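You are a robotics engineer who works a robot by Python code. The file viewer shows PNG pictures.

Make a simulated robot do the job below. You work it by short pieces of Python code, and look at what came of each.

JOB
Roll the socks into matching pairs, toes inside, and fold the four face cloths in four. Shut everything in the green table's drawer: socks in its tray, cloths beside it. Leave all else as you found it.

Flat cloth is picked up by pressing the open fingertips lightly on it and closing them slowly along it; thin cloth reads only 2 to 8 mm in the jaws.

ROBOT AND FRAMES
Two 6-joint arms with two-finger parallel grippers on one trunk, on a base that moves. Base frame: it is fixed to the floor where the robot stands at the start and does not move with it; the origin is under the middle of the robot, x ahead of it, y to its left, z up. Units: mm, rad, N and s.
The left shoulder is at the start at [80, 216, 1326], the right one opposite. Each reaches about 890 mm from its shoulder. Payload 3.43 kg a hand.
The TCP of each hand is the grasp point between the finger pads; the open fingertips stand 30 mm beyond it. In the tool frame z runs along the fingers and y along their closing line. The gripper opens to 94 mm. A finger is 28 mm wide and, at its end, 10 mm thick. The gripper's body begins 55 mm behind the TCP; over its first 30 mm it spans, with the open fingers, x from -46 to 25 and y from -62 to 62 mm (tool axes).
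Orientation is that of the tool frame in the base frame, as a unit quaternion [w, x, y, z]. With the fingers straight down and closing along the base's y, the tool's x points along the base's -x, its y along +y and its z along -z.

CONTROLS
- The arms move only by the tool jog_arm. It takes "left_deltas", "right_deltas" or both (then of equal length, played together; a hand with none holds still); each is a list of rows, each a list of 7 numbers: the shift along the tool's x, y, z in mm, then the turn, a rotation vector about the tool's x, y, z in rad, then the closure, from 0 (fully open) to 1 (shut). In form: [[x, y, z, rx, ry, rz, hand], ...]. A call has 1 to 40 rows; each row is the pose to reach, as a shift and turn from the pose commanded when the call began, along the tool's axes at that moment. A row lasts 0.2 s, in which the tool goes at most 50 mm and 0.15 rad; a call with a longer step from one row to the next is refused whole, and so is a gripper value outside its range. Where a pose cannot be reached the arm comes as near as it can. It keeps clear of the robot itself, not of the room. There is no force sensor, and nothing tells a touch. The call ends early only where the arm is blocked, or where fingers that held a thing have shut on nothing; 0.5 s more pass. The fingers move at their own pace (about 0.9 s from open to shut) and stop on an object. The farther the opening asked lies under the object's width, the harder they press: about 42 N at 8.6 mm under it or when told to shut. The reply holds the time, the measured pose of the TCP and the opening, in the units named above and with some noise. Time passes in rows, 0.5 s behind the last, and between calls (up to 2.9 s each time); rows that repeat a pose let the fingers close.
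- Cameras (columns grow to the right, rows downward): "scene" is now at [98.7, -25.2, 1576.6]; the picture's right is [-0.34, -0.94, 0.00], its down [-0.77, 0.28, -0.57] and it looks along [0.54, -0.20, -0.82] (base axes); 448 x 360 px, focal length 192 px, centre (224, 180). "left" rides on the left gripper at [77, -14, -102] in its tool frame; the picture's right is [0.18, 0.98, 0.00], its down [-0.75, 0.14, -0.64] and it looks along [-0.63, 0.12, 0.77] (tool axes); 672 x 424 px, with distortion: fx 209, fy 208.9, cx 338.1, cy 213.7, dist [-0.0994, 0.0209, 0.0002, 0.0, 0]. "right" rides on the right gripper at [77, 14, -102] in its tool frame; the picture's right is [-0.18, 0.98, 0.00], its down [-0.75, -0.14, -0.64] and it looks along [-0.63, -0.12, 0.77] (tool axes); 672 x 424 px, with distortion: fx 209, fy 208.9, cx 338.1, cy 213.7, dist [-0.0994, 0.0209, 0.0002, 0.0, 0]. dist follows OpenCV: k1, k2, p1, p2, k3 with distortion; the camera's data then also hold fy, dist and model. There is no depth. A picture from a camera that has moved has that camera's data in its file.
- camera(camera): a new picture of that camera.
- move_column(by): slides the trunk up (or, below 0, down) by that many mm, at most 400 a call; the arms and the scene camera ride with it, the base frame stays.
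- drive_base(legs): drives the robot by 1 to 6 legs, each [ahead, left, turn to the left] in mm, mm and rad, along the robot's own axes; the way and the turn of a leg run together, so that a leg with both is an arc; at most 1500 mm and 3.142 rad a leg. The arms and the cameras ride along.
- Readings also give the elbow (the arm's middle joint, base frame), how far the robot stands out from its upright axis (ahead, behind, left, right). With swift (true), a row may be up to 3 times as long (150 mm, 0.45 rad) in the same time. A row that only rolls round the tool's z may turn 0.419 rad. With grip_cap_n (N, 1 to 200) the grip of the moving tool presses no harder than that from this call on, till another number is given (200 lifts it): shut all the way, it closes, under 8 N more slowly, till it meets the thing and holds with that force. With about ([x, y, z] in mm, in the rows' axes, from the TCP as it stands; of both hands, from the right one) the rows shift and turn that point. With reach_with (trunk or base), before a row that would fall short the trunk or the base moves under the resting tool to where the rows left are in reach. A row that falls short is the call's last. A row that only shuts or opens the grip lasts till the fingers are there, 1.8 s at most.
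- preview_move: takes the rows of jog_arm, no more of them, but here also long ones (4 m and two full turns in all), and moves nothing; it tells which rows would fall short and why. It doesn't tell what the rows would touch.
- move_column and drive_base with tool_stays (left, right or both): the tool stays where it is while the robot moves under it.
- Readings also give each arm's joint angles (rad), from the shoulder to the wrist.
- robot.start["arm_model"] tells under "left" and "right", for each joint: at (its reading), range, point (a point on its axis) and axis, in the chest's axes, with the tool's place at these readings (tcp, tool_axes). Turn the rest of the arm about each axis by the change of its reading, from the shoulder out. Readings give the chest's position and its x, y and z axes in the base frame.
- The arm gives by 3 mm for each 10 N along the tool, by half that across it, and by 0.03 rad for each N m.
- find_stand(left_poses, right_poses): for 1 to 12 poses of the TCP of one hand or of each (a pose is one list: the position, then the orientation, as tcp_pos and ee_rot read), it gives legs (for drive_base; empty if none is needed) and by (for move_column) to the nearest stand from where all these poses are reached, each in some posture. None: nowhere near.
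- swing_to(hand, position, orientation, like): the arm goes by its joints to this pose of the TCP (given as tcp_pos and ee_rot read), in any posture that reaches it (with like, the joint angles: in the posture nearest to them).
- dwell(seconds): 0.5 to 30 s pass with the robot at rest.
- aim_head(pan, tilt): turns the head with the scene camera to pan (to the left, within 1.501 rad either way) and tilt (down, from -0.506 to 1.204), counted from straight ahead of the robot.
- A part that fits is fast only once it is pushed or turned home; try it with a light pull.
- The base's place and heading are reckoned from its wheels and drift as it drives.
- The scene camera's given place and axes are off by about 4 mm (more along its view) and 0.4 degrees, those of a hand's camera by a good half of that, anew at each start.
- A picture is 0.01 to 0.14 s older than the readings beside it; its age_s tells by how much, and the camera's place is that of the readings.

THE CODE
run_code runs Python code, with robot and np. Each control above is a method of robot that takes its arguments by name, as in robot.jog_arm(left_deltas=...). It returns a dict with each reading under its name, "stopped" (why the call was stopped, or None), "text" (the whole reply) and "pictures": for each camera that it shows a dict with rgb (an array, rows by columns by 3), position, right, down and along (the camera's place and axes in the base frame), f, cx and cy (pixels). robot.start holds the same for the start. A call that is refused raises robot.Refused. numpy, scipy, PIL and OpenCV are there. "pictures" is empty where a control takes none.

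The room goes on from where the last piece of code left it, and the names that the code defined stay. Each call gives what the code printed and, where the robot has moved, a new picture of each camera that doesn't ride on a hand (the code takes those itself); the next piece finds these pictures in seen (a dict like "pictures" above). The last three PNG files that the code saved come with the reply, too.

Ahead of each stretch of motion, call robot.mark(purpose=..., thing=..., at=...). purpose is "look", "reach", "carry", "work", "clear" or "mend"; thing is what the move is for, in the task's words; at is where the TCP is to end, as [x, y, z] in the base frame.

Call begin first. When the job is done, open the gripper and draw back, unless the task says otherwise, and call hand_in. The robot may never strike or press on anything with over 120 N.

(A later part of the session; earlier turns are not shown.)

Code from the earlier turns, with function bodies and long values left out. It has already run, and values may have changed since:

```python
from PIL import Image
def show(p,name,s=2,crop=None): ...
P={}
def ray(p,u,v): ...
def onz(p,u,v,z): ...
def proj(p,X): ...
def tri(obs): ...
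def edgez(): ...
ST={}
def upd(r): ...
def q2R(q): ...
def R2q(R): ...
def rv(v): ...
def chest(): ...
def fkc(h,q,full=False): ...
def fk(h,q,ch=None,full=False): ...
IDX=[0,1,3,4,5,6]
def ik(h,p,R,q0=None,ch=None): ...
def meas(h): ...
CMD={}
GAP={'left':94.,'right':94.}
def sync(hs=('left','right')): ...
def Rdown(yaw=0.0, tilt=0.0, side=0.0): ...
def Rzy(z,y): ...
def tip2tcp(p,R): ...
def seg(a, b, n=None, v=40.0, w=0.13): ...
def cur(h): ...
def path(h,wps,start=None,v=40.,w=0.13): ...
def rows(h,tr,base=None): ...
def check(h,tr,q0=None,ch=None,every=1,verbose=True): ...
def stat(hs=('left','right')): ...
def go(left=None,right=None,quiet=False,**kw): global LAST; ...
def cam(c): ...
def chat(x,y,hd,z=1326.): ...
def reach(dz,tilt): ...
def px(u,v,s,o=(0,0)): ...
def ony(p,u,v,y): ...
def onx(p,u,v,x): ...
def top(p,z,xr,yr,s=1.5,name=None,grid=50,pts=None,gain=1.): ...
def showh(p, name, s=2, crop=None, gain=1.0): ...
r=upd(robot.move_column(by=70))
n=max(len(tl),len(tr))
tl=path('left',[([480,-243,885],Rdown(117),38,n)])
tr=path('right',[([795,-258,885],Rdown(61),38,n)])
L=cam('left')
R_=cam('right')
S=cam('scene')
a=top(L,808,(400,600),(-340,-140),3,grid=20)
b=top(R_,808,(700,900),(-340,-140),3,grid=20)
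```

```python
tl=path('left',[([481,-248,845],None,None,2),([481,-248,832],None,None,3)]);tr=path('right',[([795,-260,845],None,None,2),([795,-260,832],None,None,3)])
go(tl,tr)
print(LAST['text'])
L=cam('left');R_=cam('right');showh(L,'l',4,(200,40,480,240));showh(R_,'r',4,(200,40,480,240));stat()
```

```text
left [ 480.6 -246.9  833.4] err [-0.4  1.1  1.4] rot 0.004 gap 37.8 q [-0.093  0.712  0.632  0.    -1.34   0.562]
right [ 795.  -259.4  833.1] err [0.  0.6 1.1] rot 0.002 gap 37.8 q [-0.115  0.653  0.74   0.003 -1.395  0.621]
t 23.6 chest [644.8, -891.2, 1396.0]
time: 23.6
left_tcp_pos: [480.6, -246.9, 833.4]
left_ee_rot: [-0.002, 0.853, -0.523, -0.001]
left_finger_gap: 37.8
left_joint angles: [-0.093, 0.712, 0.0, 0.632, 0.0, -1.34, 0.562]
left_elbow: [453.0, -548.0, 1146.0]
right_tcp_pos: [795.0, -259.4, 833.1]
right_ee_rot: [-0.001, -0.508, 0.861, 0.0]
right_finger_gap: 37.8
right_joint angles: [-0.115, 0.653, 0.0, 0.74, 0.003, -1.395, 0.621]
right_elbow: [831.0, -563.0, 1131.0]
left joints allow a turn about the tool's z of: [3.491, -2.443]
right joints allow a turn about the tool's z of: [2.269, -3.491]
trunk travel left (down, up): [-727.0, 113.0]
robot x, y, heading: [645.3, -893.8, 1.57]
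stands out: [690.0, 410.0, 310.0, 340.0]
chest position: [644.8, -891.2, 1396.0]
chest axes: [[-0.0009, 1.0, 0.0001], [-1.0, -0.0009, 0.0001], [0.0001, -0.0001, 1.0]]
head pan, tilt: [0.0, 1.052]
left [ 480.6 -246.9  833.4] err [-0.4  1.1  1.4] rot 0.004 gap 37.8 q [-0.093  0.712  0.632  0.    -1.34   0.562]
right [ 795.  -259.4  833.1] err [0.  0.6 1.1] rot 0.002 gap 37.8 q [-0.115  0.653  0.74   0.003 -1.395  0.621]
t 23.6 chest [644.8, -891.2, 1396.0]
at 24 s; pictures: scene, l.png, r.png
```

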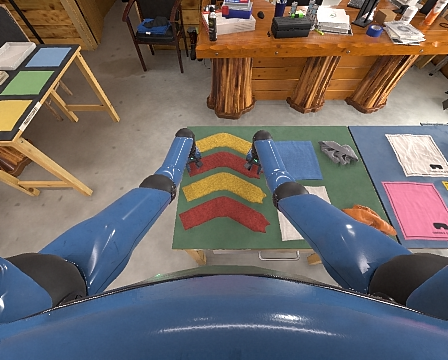

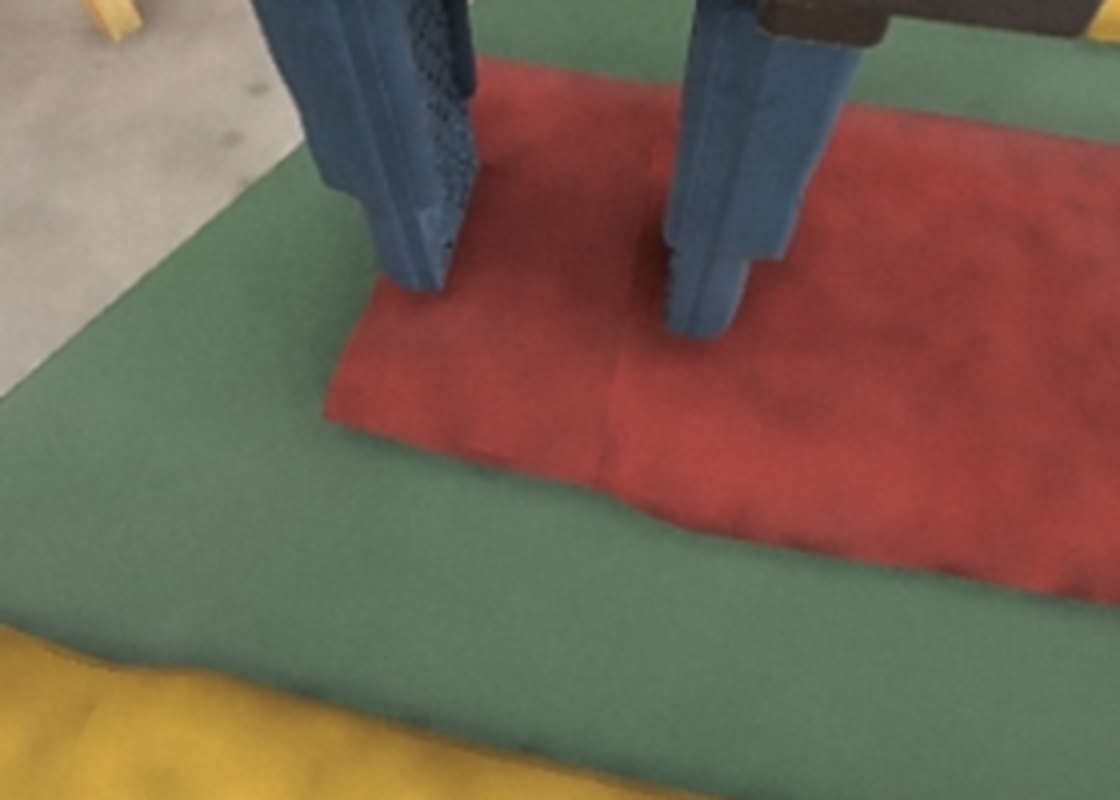

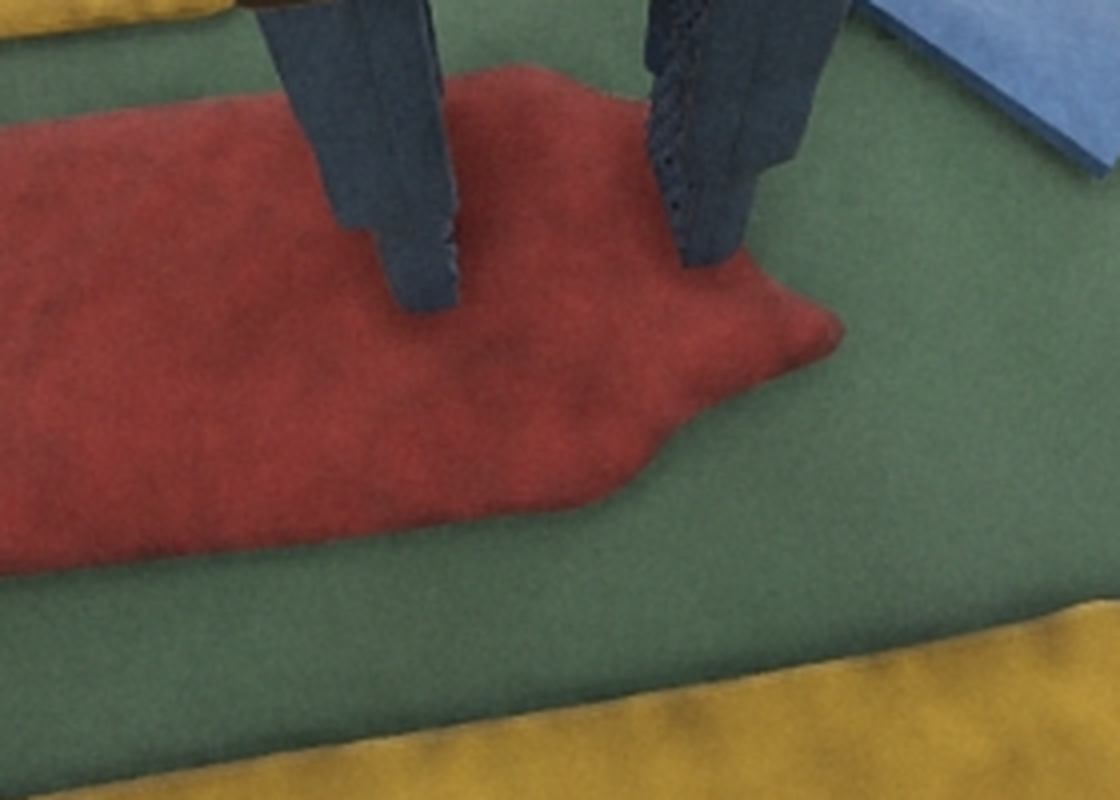

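```python
tl=path('left',[([481,-248,830],None,None,1),(None,None,0,8),(None,None,0,2)]);tr=path('right',[([795,-260,830],None,None,1),(None,None,0,8),(None,None,0,2)])
go(tl,tr)
L=cam('left');R_=cam('right');showh(L,'l',4,(200,40,480,240));showh(R_,'r',4,(200,40,480,240));stat()
```

```text
left [ 481.1 -246.9  832.9] err [0.1 1.1 2.9] rot 0.003 gap 5.4 q [-0.094  0.721  0.611 -0.002 -1.332  0.562]
right [ 794.9 -258.9  832.3] err [-0.1  1.1  2.3] rot 0.004 gap 3.3 q [-0.115  0.654  0.733  0.002 -1.386  0.623]
t 32.1 chest [644.7, -891.9, 1396.0]
left [ 481.1 -246.9  832.9] err [0.1 1.1 2.9] rot 0.003 gap 5.4 q [-0.094  0.721  0.611 -0.002 -1.332  0.562]
right [ 794.9 -258.9  832.3] err [-0.1  1.1  2.3] rot 0.004 gap 3.3 q [-0.115  0.654  0.733  0.002 -1.386  0.623]
t 32.1 chest [644.7, -891.9, 1396.0]
at 32 s; pictures: scene, l.png, r.png
```

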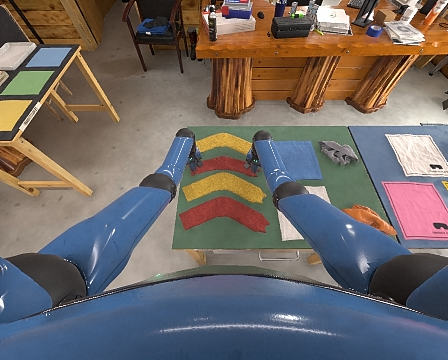

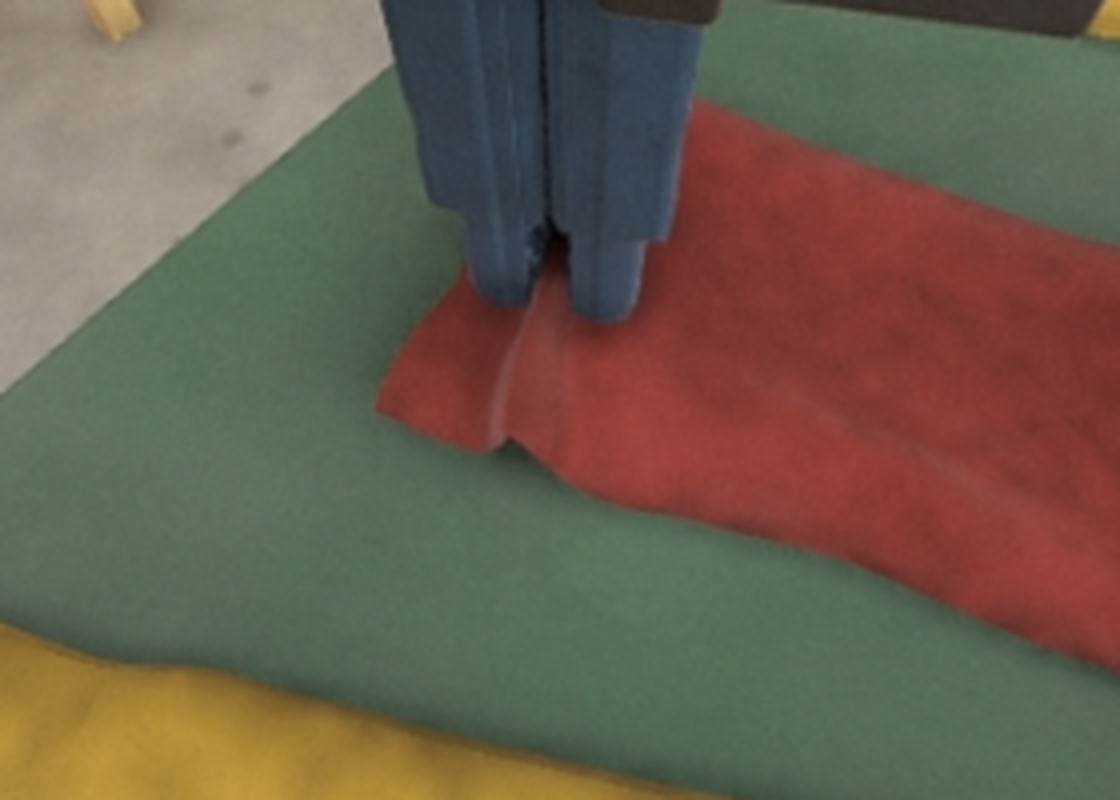

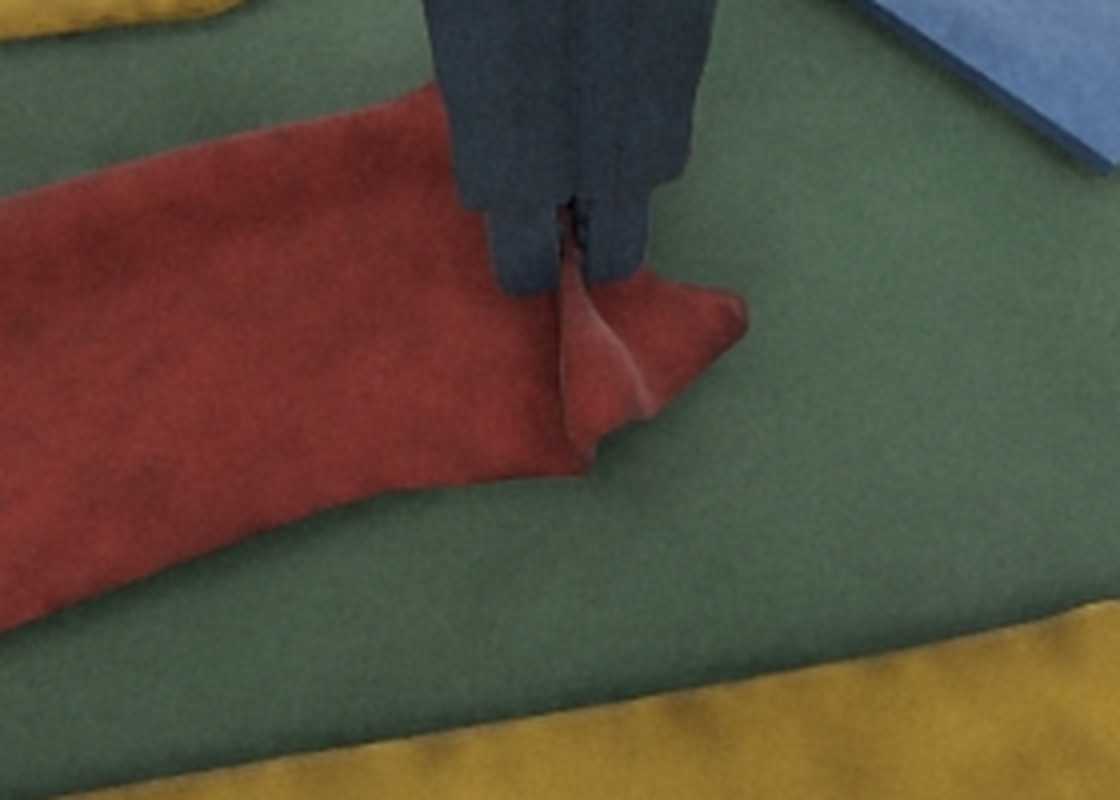

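```python
robot.mark(purpose='carry',thing='red sock onto its mate',at=[795,-532,840])
tl=path('left',[([483,-252,870],None,None,2),([483,-275,925],None,None,2),([483,-330,945],None,None,2),([483,-420,945],None,None,3)])
tr=path('right',[([793,-264,870],None,None,2),([793,-287,925],None,None,2),([793,-342,945],None,None,2),([793,-432,945],None,None,3)])
check('left',tl);check('right',tr)
go(tl,tr)
L=cam('left');R_=cam('right');S=cam('scene');showh(L,'l');showh(R_,'r');show(S,'s',6,(140,110,330,270))
```

```text
left n 9 maxerr 3.1 at 8 min [-0.14  0.15  0.75  0.   -2.01  0.57] max [-0.1   0.68  1.87  0.   -1.43  0.61] end [-0.14  0.15  1.87  0.   -2.01  0.61] maxstep 0.19
right n 9 maxerr 4.5 at 8 min [-0.17  0.12  0.85  0.   -2.01  0.63] max [-0.12  0.62  1.9   0.   -1.47  0.68] end [-0.17  0.12  1.9   0.   -2.01  0.68] maxstep 0.17
left [ 483.  -410.9  944. ] err [ 0.   9.1 -1. ] rot 0.003 gap 5.4 q [-0.136  0.178  1.836 -0.003 -2.012  0.604]
right [ 792.5 -411.7  943.6] err [-0.5 20.3 -1.4] rot 0.004 gap 3.3 q [-0.168  0.18   1.834  0.    -2.009  0.674]
t 34.4 chest [644.6, -891.0, 1396.0]
at 35 s; pictures: scene, l.png, r.png, s.png
```

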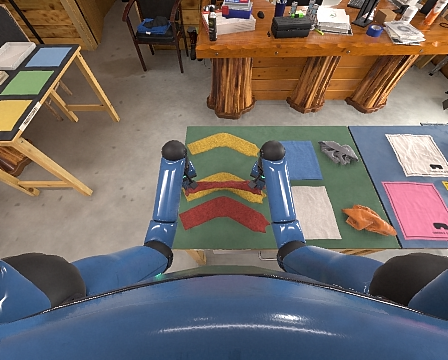

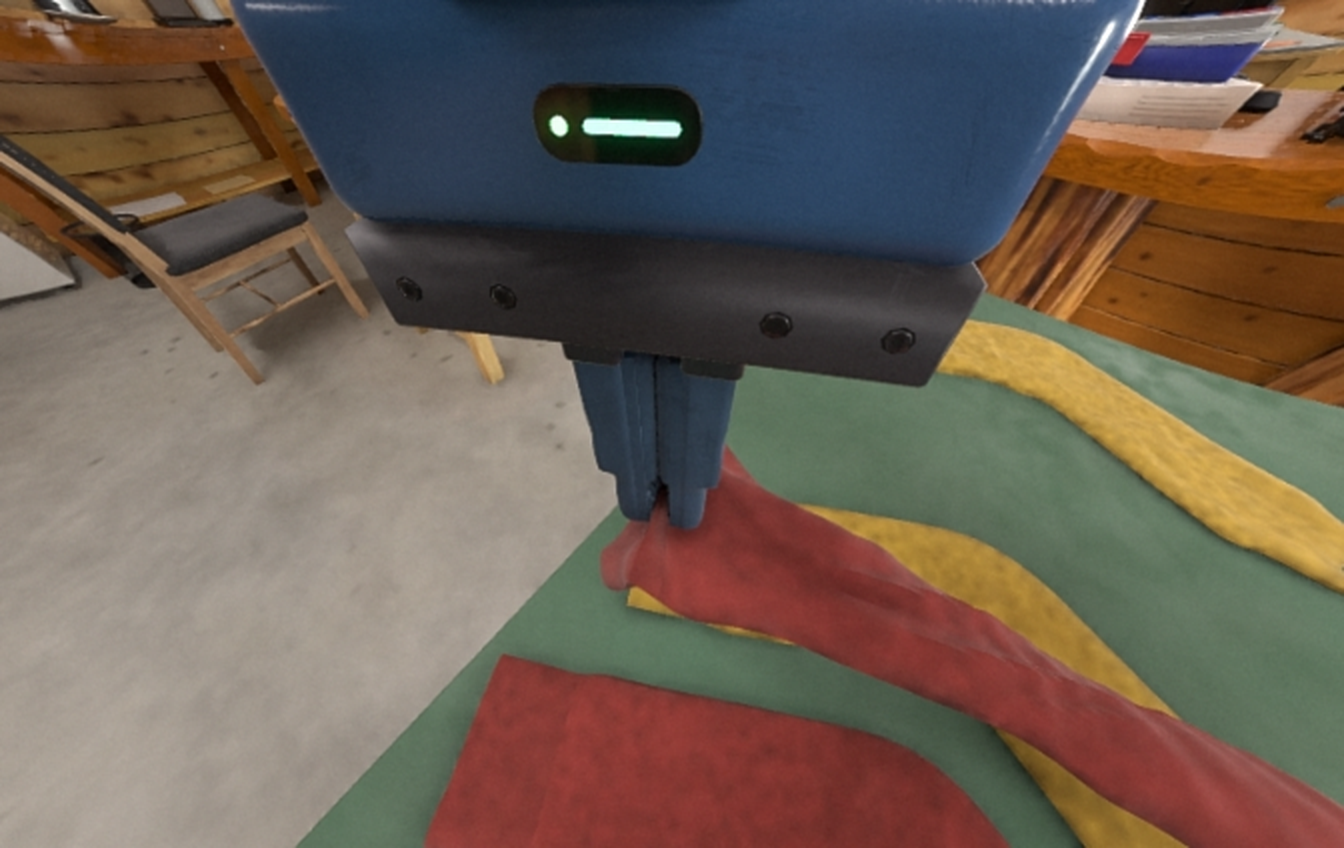

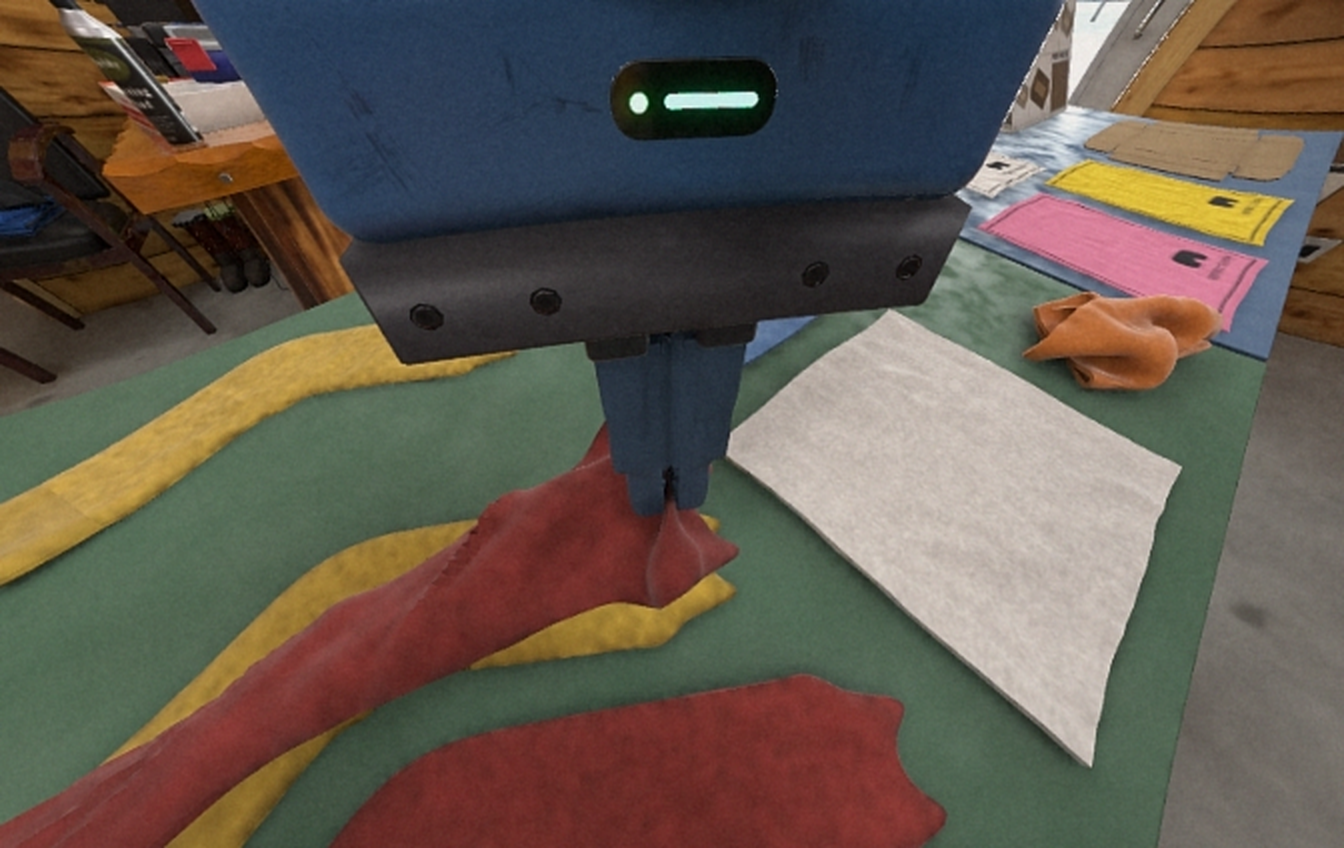

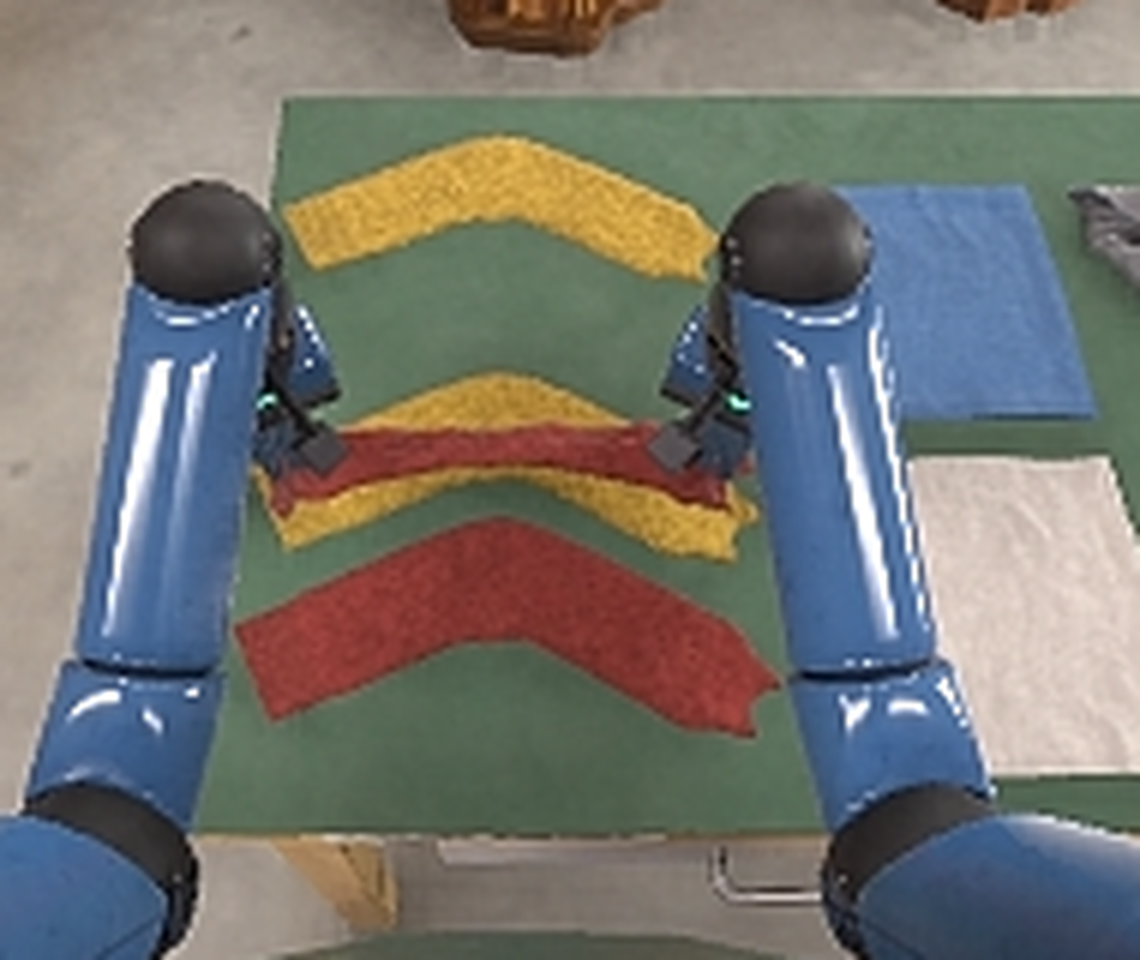

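```python
print(LAST['text'])
top(S,806,(400,900),(-660,-300),2.2,'t')
print(robot.preview_move(right_deltas=[[0,0,0,0,0,0,1]],left_deltas=[[0,0,0,0,0,0,1]])['text'])
```

```text
time: 34.4
left_tcp_pos: [483.0, -410.9, 944.0]
left_ee_rot: [-0.001, 0.852, -0.523, -0.001]
left_finger_gap: 5.4
left_joint angles: [-0.136, 0.178, 0.0, 1.836, -0.003, -2.012, 0.604]
left_elbow: [443.0, -712.0, 1046.0]
left hand out of reach, approached as far as the arm can: row 9 (row 9: joint 5 at its end (1 is at the shoulder); short by 9.0 mm and 0.0 rad)
right_tcp_pos: [792.5, -411.7, 943.6]
right_ee_rot: [0.001, -0.508, 0.862, 0.002]
right_finger_gap: 3.3
right_joint angles: [-0.168, 0.18, 0.0, 1.834, 0.0, -2.009, 0.674]
right_elbow: [843.0, -711.0, 1046.0]
right hand out of reach, approached as far as the arm can: row 9 (row 9: joint 5 at its end (1 is at the shoulder); short by 20.0 mm and 0.0 rad)
left joints allow a turn about the tool's z of: [3.491, -2.269]
right joints allow a turn about the tool's z of: [2.269, -3.665]
trunk travel left (down, up): [-727.0, 113.0]
robot x, y, heading: [645.3, -893.8, 1.568]
stands out: [530.0, 410.0, 310.0, 340.0]
chest position: [644.6, -891.0, 1396.0]
chest axes: [[-0.0009, 1.0, -0.0002], [-1.0, -0.0009, 0.0], [0.0, 0.0002, 1.0]]
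head pan, tilt: [0.0, 1.052]
every row is in reach
at 35 s; pictures: scene, t.png
```

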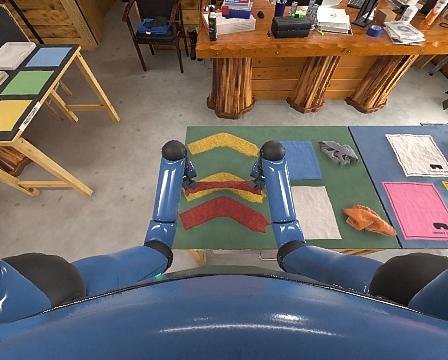

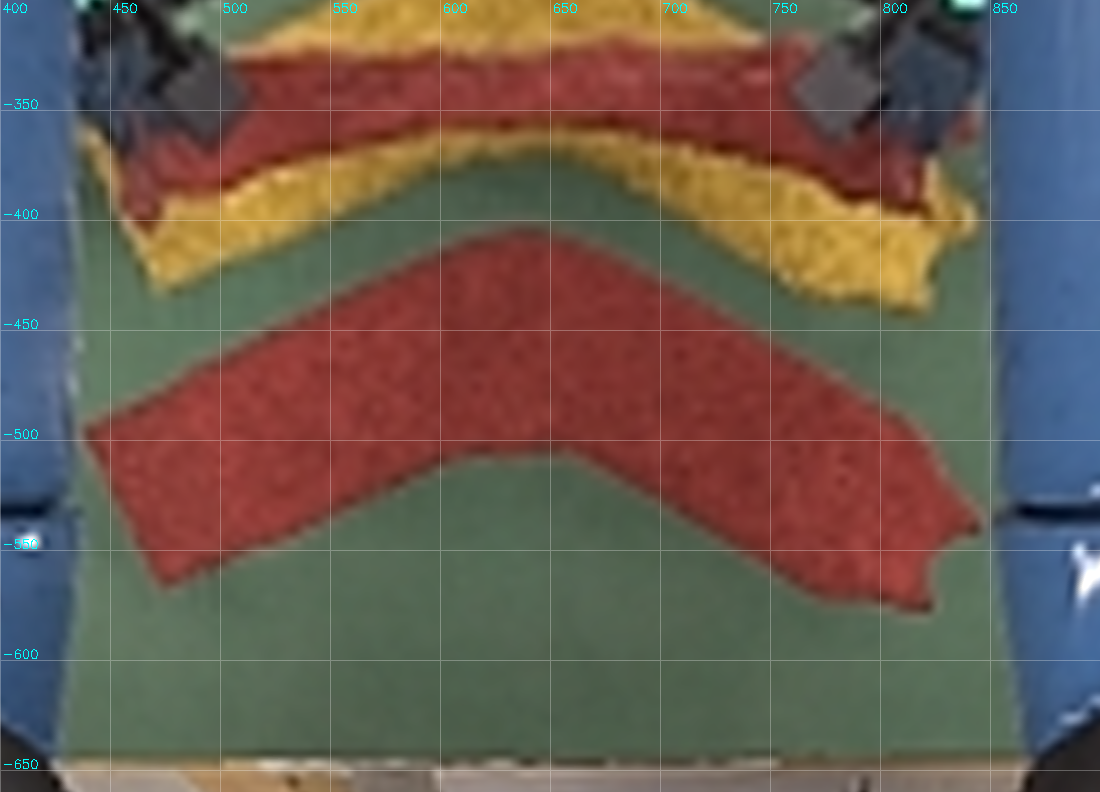

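```python
def go(left=None,right=None,quiet=False,force=False,**kw):
    global LAST
    T={h:list(t) for h,t in(('left',left),('right',right)) if t}
    n=max(len(t) for t in T.values())
    for t in T.values(): t+=[t[-1]]*(n-len(t))
    if not force:
        for h,t in T.items():
            Q,E=check(h,t,verbose=False)
            if E.max()>1.0:
                check(h,t);raise Exception('not reachable: '+h)
    nc=int(np.ceil(n/40));sz=int(np.ceil(n/nc))
    for k in range(0,n,sz):
        a={h+'_deltas':rows(h,t[k:k+sz]) for h,t in T.items()}
        r=upd(robot.jog_arm(**a,**kw));LAST=r
        for h,t in T.items(): e=t[k:k+sz][-1];CMD[h]=(e[0].copy(),e[1].copy());GAP[h]=e[2]
        if r['stopped'] or 'out of reach' in r['text'] or 'short by' in r['text']:
            print('STOPPED:',r['stopped']);print(r['text']);stat(T);sync(T);raise Exception('stopped')
    if not quiet: stat(T)
    return True
sync()
Rl,Rr=Rdown(117),Rdown(61)
tl=path('left',[([488,-418,925],Rl,None,1),([494,-445,912],None,None,1),([498,-475,895],None,None,1),([500,-498,872],None,None,1),([500,-512,850],None,None,1),([500,-514,838],None,None,2)])
tr=path('right',[([792,-420,925],Rr,None,1),([791,-450,912],None,None,1),([791,-483,895],None,None,1),([792,-512,872],None,None,1),([793,-530,850],None,None,1),([794,-533,838],None,None,2)])
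go(tl,tr)
L=cam('left');R_=cam('right');S=cam('scene');showh(L,'l');showh(R_,'r');top(S,810,(400,900),(-660,-300),2.2,'t')
```

```text
left [ 500.1 -513.5  838.4] err [0.1 0.5 0.4] rot 0.004 gap 5.4 q [-0.237 -0.14   1.862 -0.003 -1.721  0.707]
right [ 794.7 -532.9  838.2] err [0.7 0.1 0.2] rot 0.002 gap 3.3 q [-0.23  -0.197  1.915  0.    -1.716  0.737]
t 37.2 chest [644.7, -891.1, 1396.0]
at 37 s; pictures: scene, l.png, r.png, t.png
```

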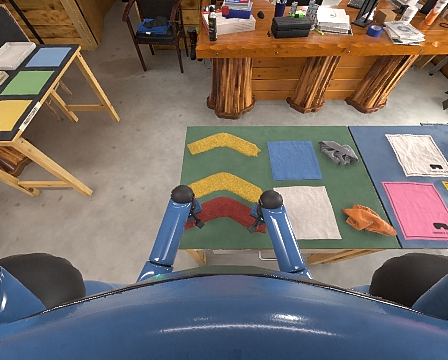

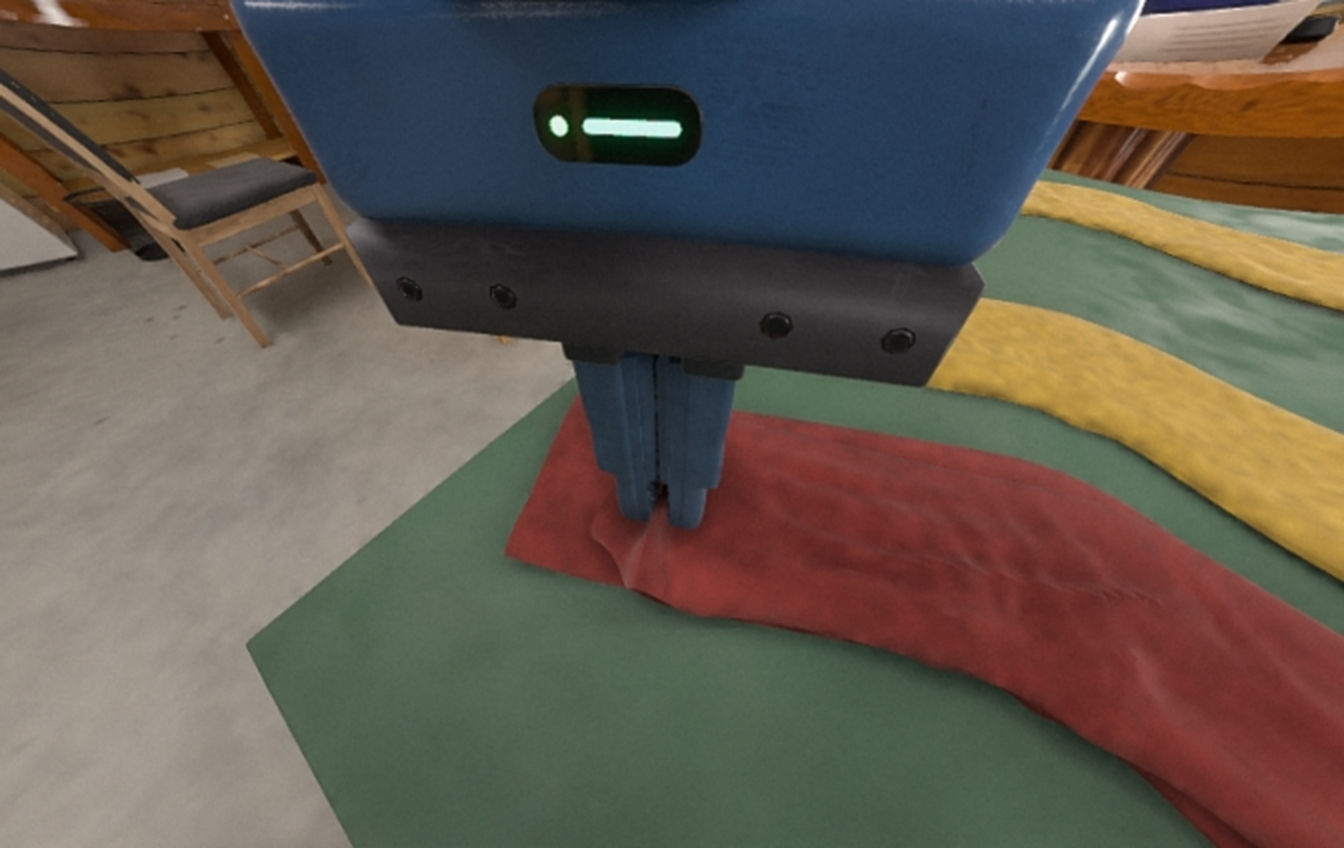

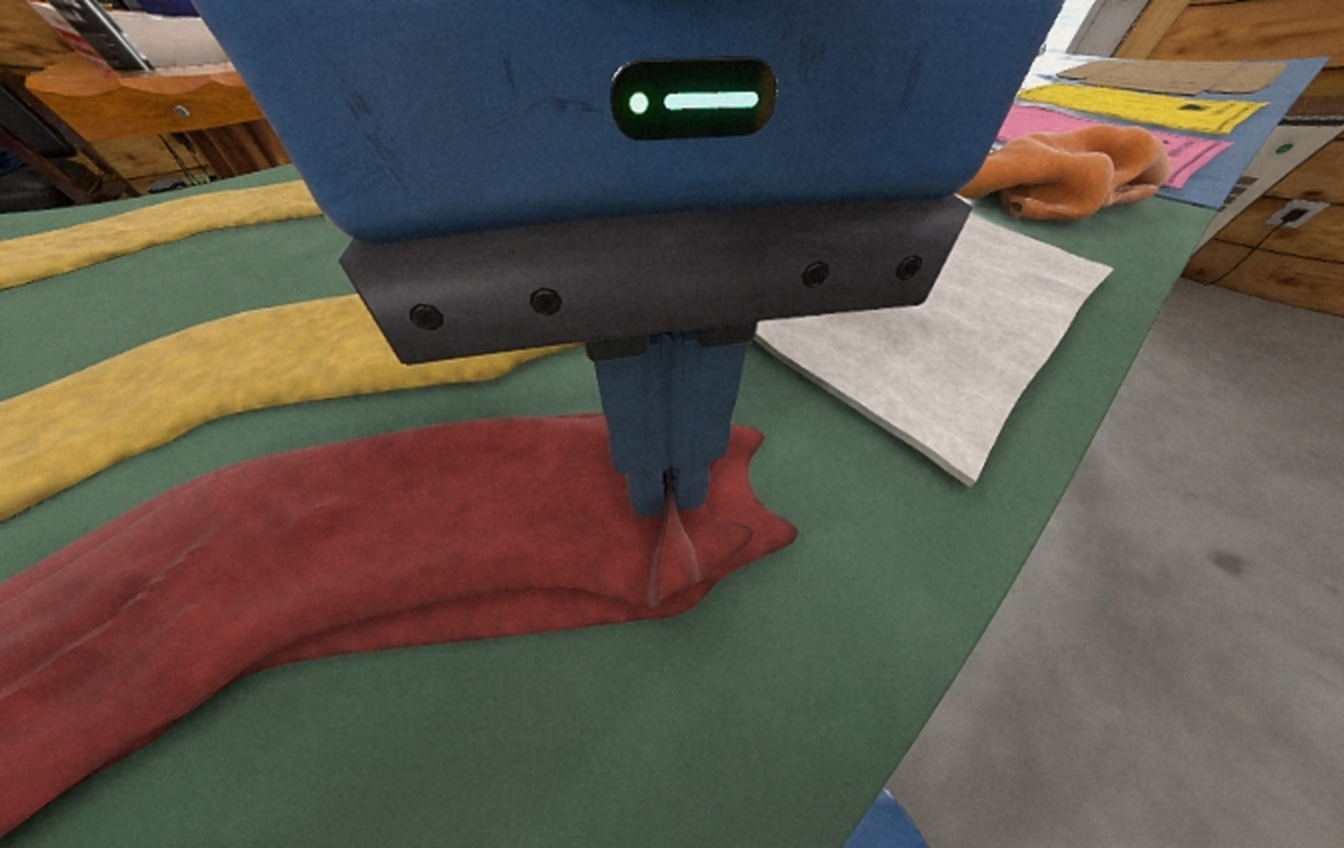

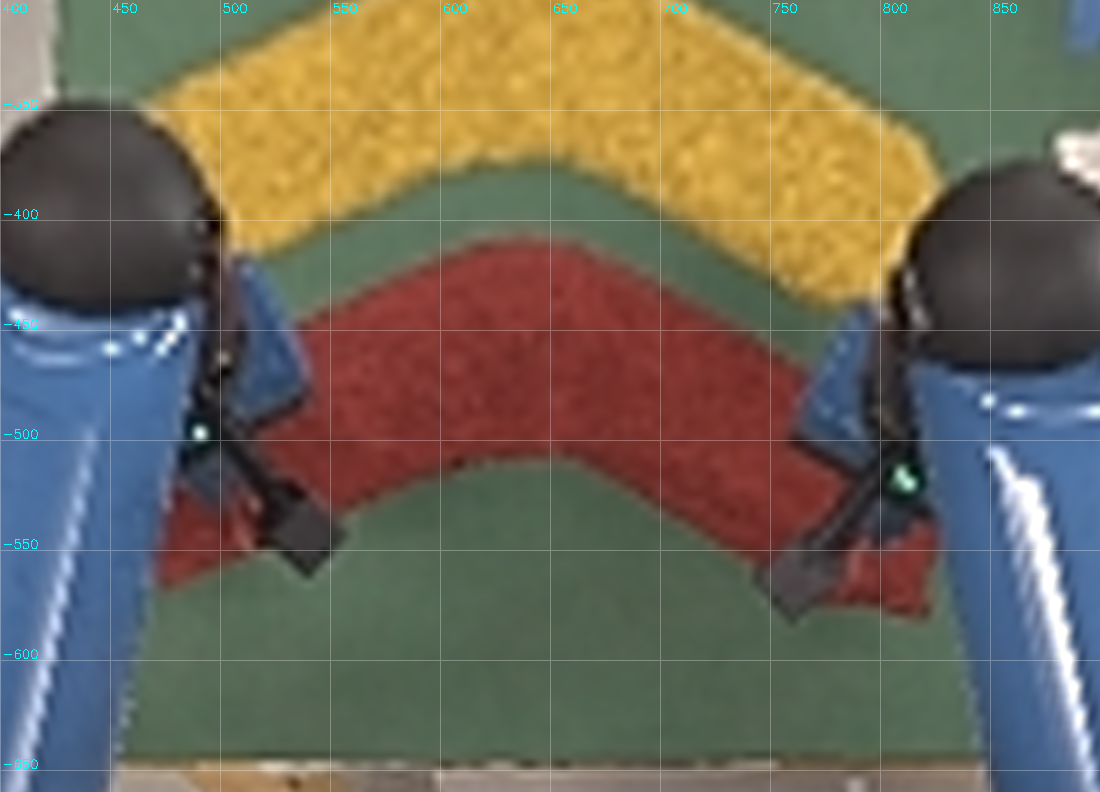

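```python
robot.mark(purpose='clear',thing='red sock',at=[480,-525,900])
df=np.array([np.cos(np.radians(-29)),np.sin(np.radians(-29)),0]);dl=np.array([np.cos(np.radians(207)),np.sin(np.radians(207)),0])
pl=CMD['left'][0];pr=CMD['right'][0]
tl=path('left',[(pl+dl*8+[0,0,-1],None,20,2),(pl+dl*16+[0,0,1],None,36,2),(pl+dl*20+[0,0,15],None,38,2),([470,-520,900],None,45,2)])
tr=path('right',[(pr+df*4+[0,0,-1],None,20,2),(pr+df*9+[0,0,1],None,36,2),(pr+df*10+[0,0,14],None,50,2),(pr+df*10+[0,0,22],None,58,2)])
go(tl,tr)
L=cam('left');R_=cam('right');S=cam('scene');showh(L,'l');showh(R_,'r');top(R_,807,(680,900),(-640,-440),4,'t',grid=20)
```

```text
left [ 469.7 -519.5  899.4] err [-0.3  0.5 -0.6] rot 0.003 gap 45.3 q [-1.410e-01 -1.500e-01  2.065e+00 -2.000e-03 -1.911e+00  6.090e-01]
right [ 802.8 -537.2  860.4] err [0.1 0.6 0.4] rot 0.004 gap 58.2 q [-0.204 -0.209  1.997  0.002 -1.782  0.71 ]
t 39.4 chest [644.6, -891.0, 1396.0]
at 39 s; pictures: scene, l.png, r.png, t.png
```

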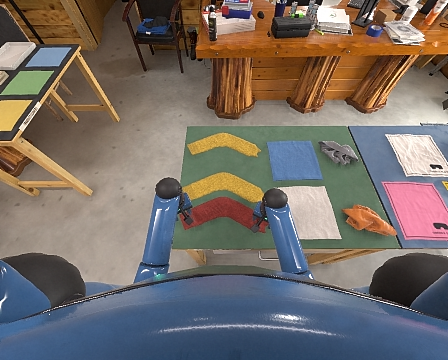

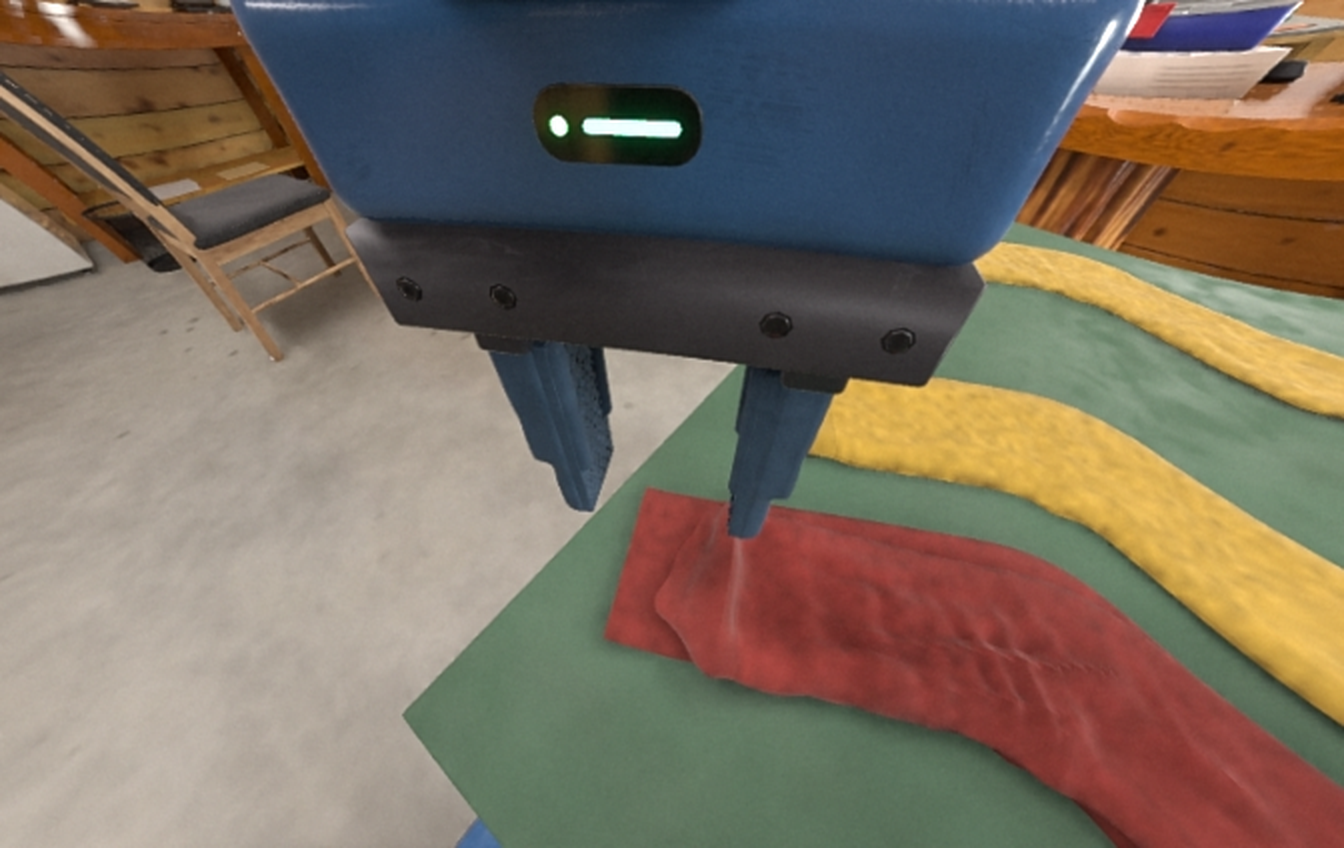

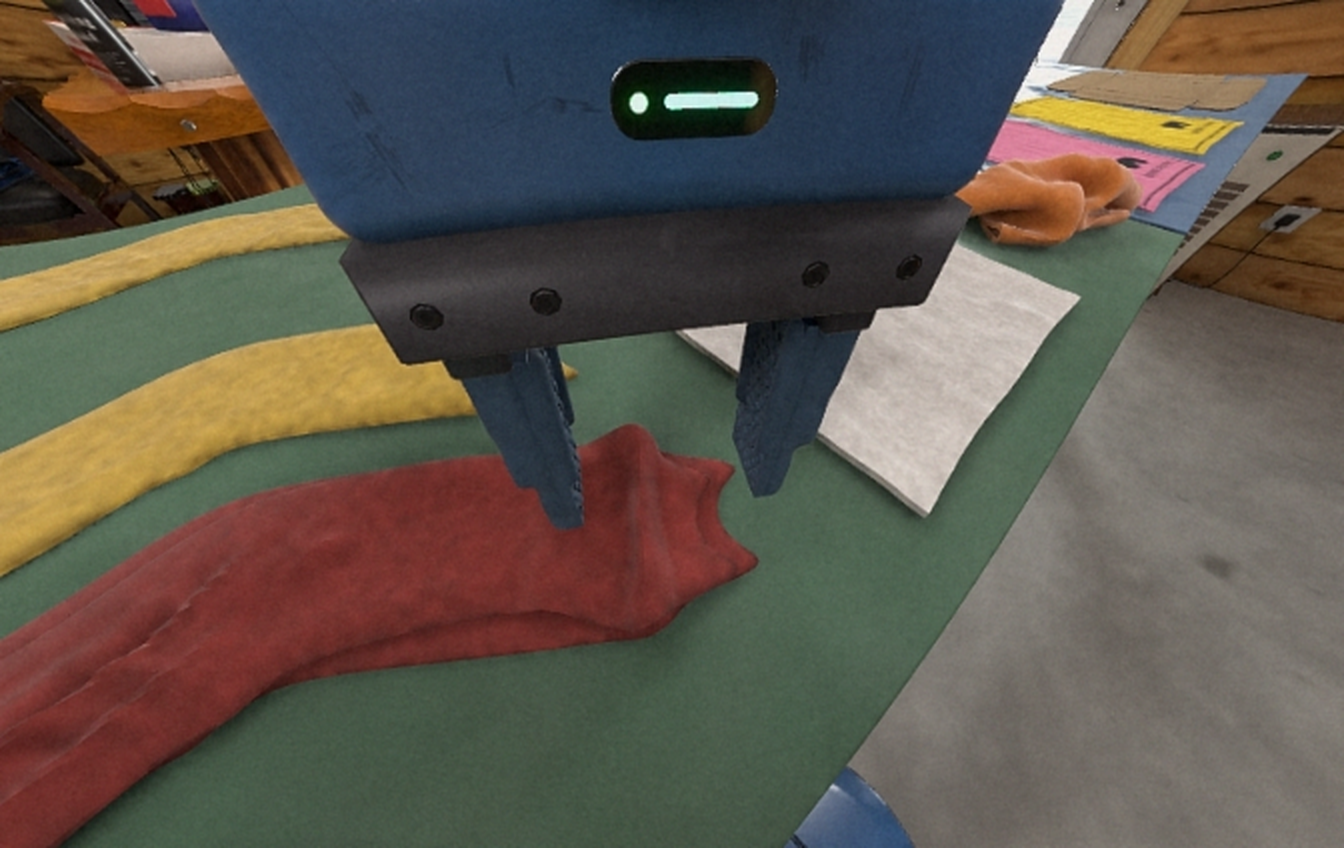

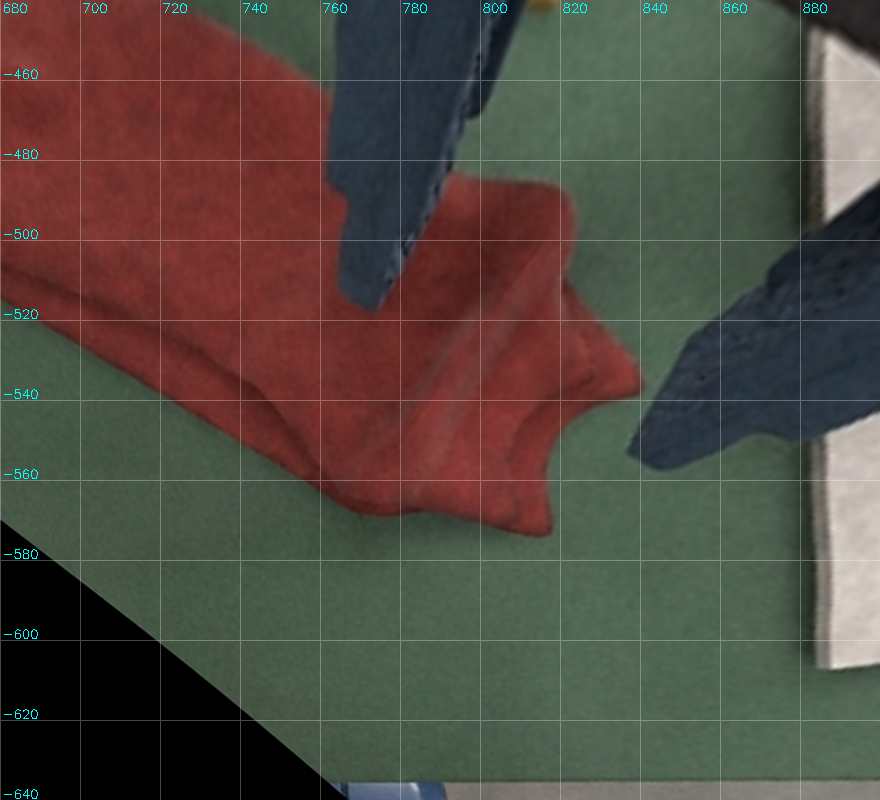

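```python
def closing(p,R,g0,n=6,dz=0.):
    # slow closing with a tiny drift so that the rows flow
    p=np.array(p,float)
    return [(p+R[:,0]*(0.6*(k%2))+[0,0,dz*k/n],R,g0*(1-k/n)) for k in range(1,n+1)]+[(p+[0,0,dz],R,0.)]
robot.mark(purpose='reach',thing='toes of both red socks',at=[788,-532,830])
Rp=Rdown(61,0,2.0)
print(Rp[:,1])
tr=path('right',[([788,-532,846],Rp,56,2),([788,-532,830],Rp,56,3)]);tr+=closing([788,-532,830],Rp,56,7)
go(right=tr)
R_=cam('right');showh(R_,'r',4,(200,40,480,240));L=cam('left');showh(L,'l')
```

```text
[-0.87408691  0.48451429  0.0348995 ]
right [ 787.7 -530.7  833.7] err [-0.3  1.3  3.7] rot 0.006 gap 8.4 q [-0.23  -0.201  1.902  0.031 -1.672  0.742]
t 48.7 chest [644.3, -891.7, 1396.0]
at 49 s; pictures: scene, r.png, l.png
```

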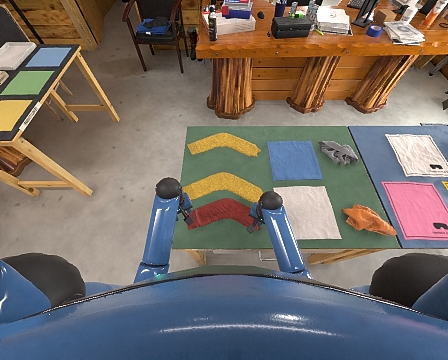

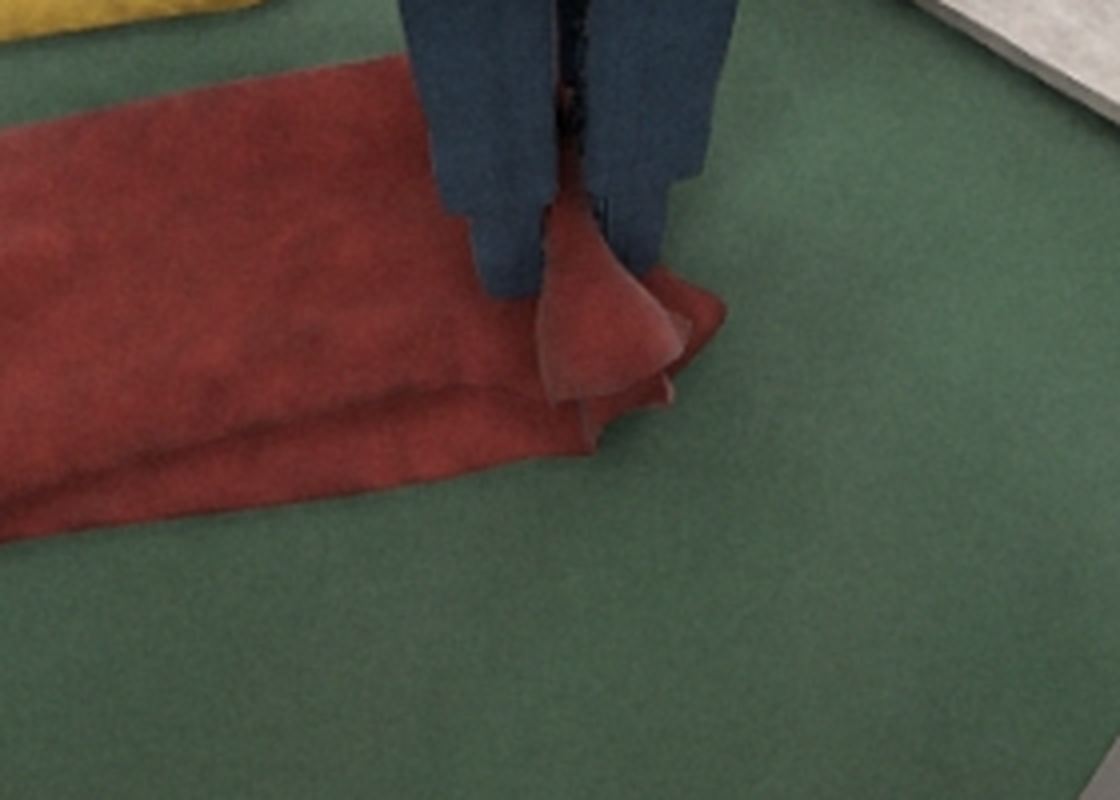

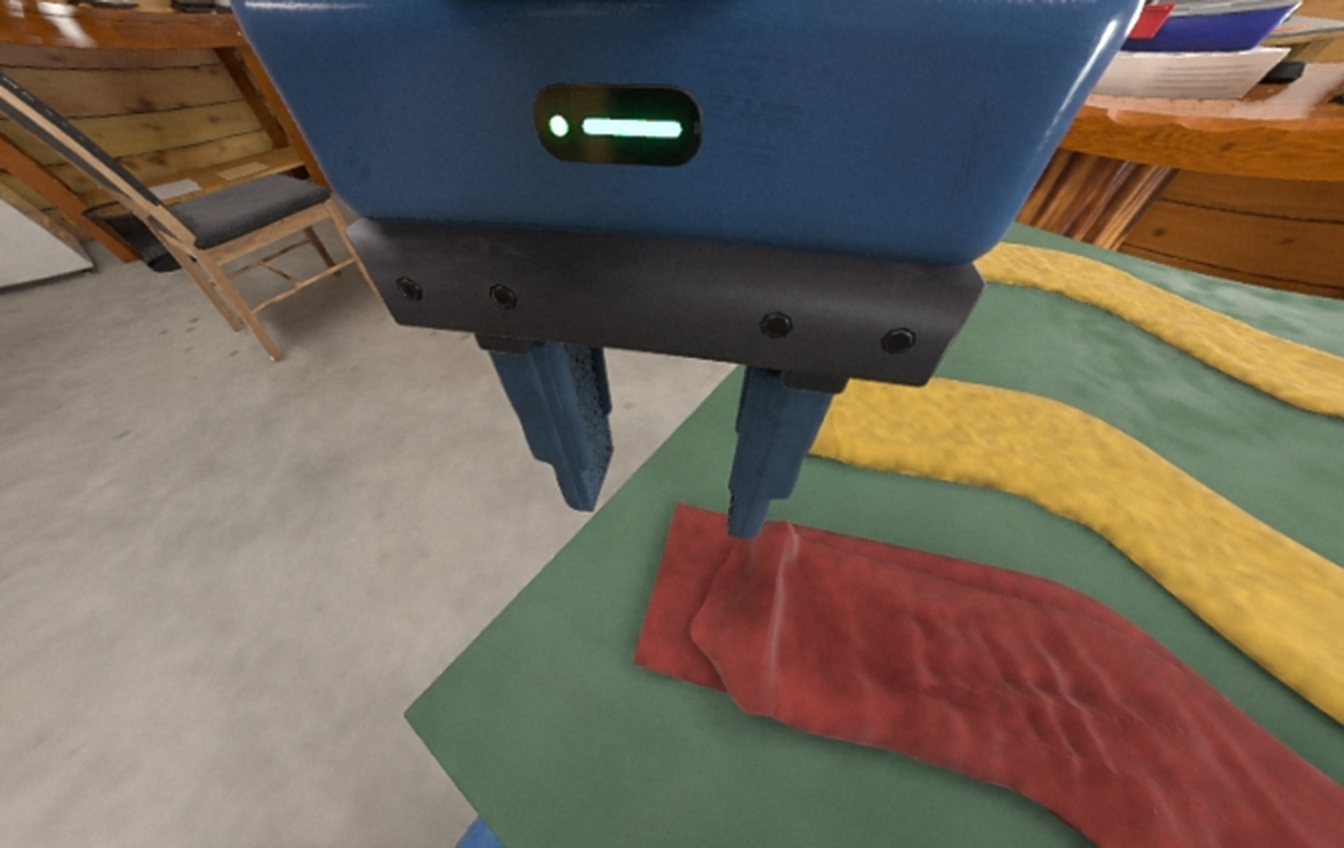

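```python
np.set_printoptions(suppress=True,precision=3,linewidth=170)
c0,C0=chest();chU=(c0+[0,0,110],C0)
def Q7(a): q=np.zeros(7);q[IDX]=a;return q
qs=Q7([-0.33,-0.28,1.76,2.72,-0.14,2.88])
pB,RB,pts=fk('left',qs,chU,True);print(pB,RB,pts[3],pts[5])
u=RB[:,2].copy();uh=np.array([u[0],u[1],0]);uh/=np.linalg.norm(uh);hd=np.degrees(np.arctan2(u[1],u[0]));print(hd)
# right hand: tips just above B's fingers
RA=Rdown(hd,0,42);print(RA)
tipA=pB+uh*18+RA[:,2]*(-26)
pA=tip2tcp(tipA,RA);print(pA,ik('right',pA,RA,None,chU))
def jpath(h,qa,qb,n,ch=None,g=None):
    return [(*fk(h,qa+(qb-qa)*t,ch),g) for t in np.arange(1,n+1)/n]
print(ST['left_joint angles'],fk('left',ST['left_joint angles'])[0]-meas('left')[0])
```

```text
[ 586.141 -387.136 1089.821] [[-0.573 -0.728  0.377]
 [ 0.265  0.271  0.926]
 [-0.776  0.63   0.038]] [ 407.683 -873.    1147.534] [ 508.872 -576.861 1082.148]
67.86510533621986
[[-0.377 -0.688 -0.62 ]
 [-0.926  0.28   0.252]
 [ 0.     0.669 -0.743]]
[ 627.633 -384.581 1131.437] (array([-0.272,  0.168,  0.   ,  1.932,  0.558, -1.592,  0.82 ]), 0.00028748259395614873)
[-0.141, -0.15, 0.0, 2.065, -0.002, -1.911, 0.609] [-0.106 -0.083  0.409]
at 49 s; pictures: none, as the robot has not moved
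```

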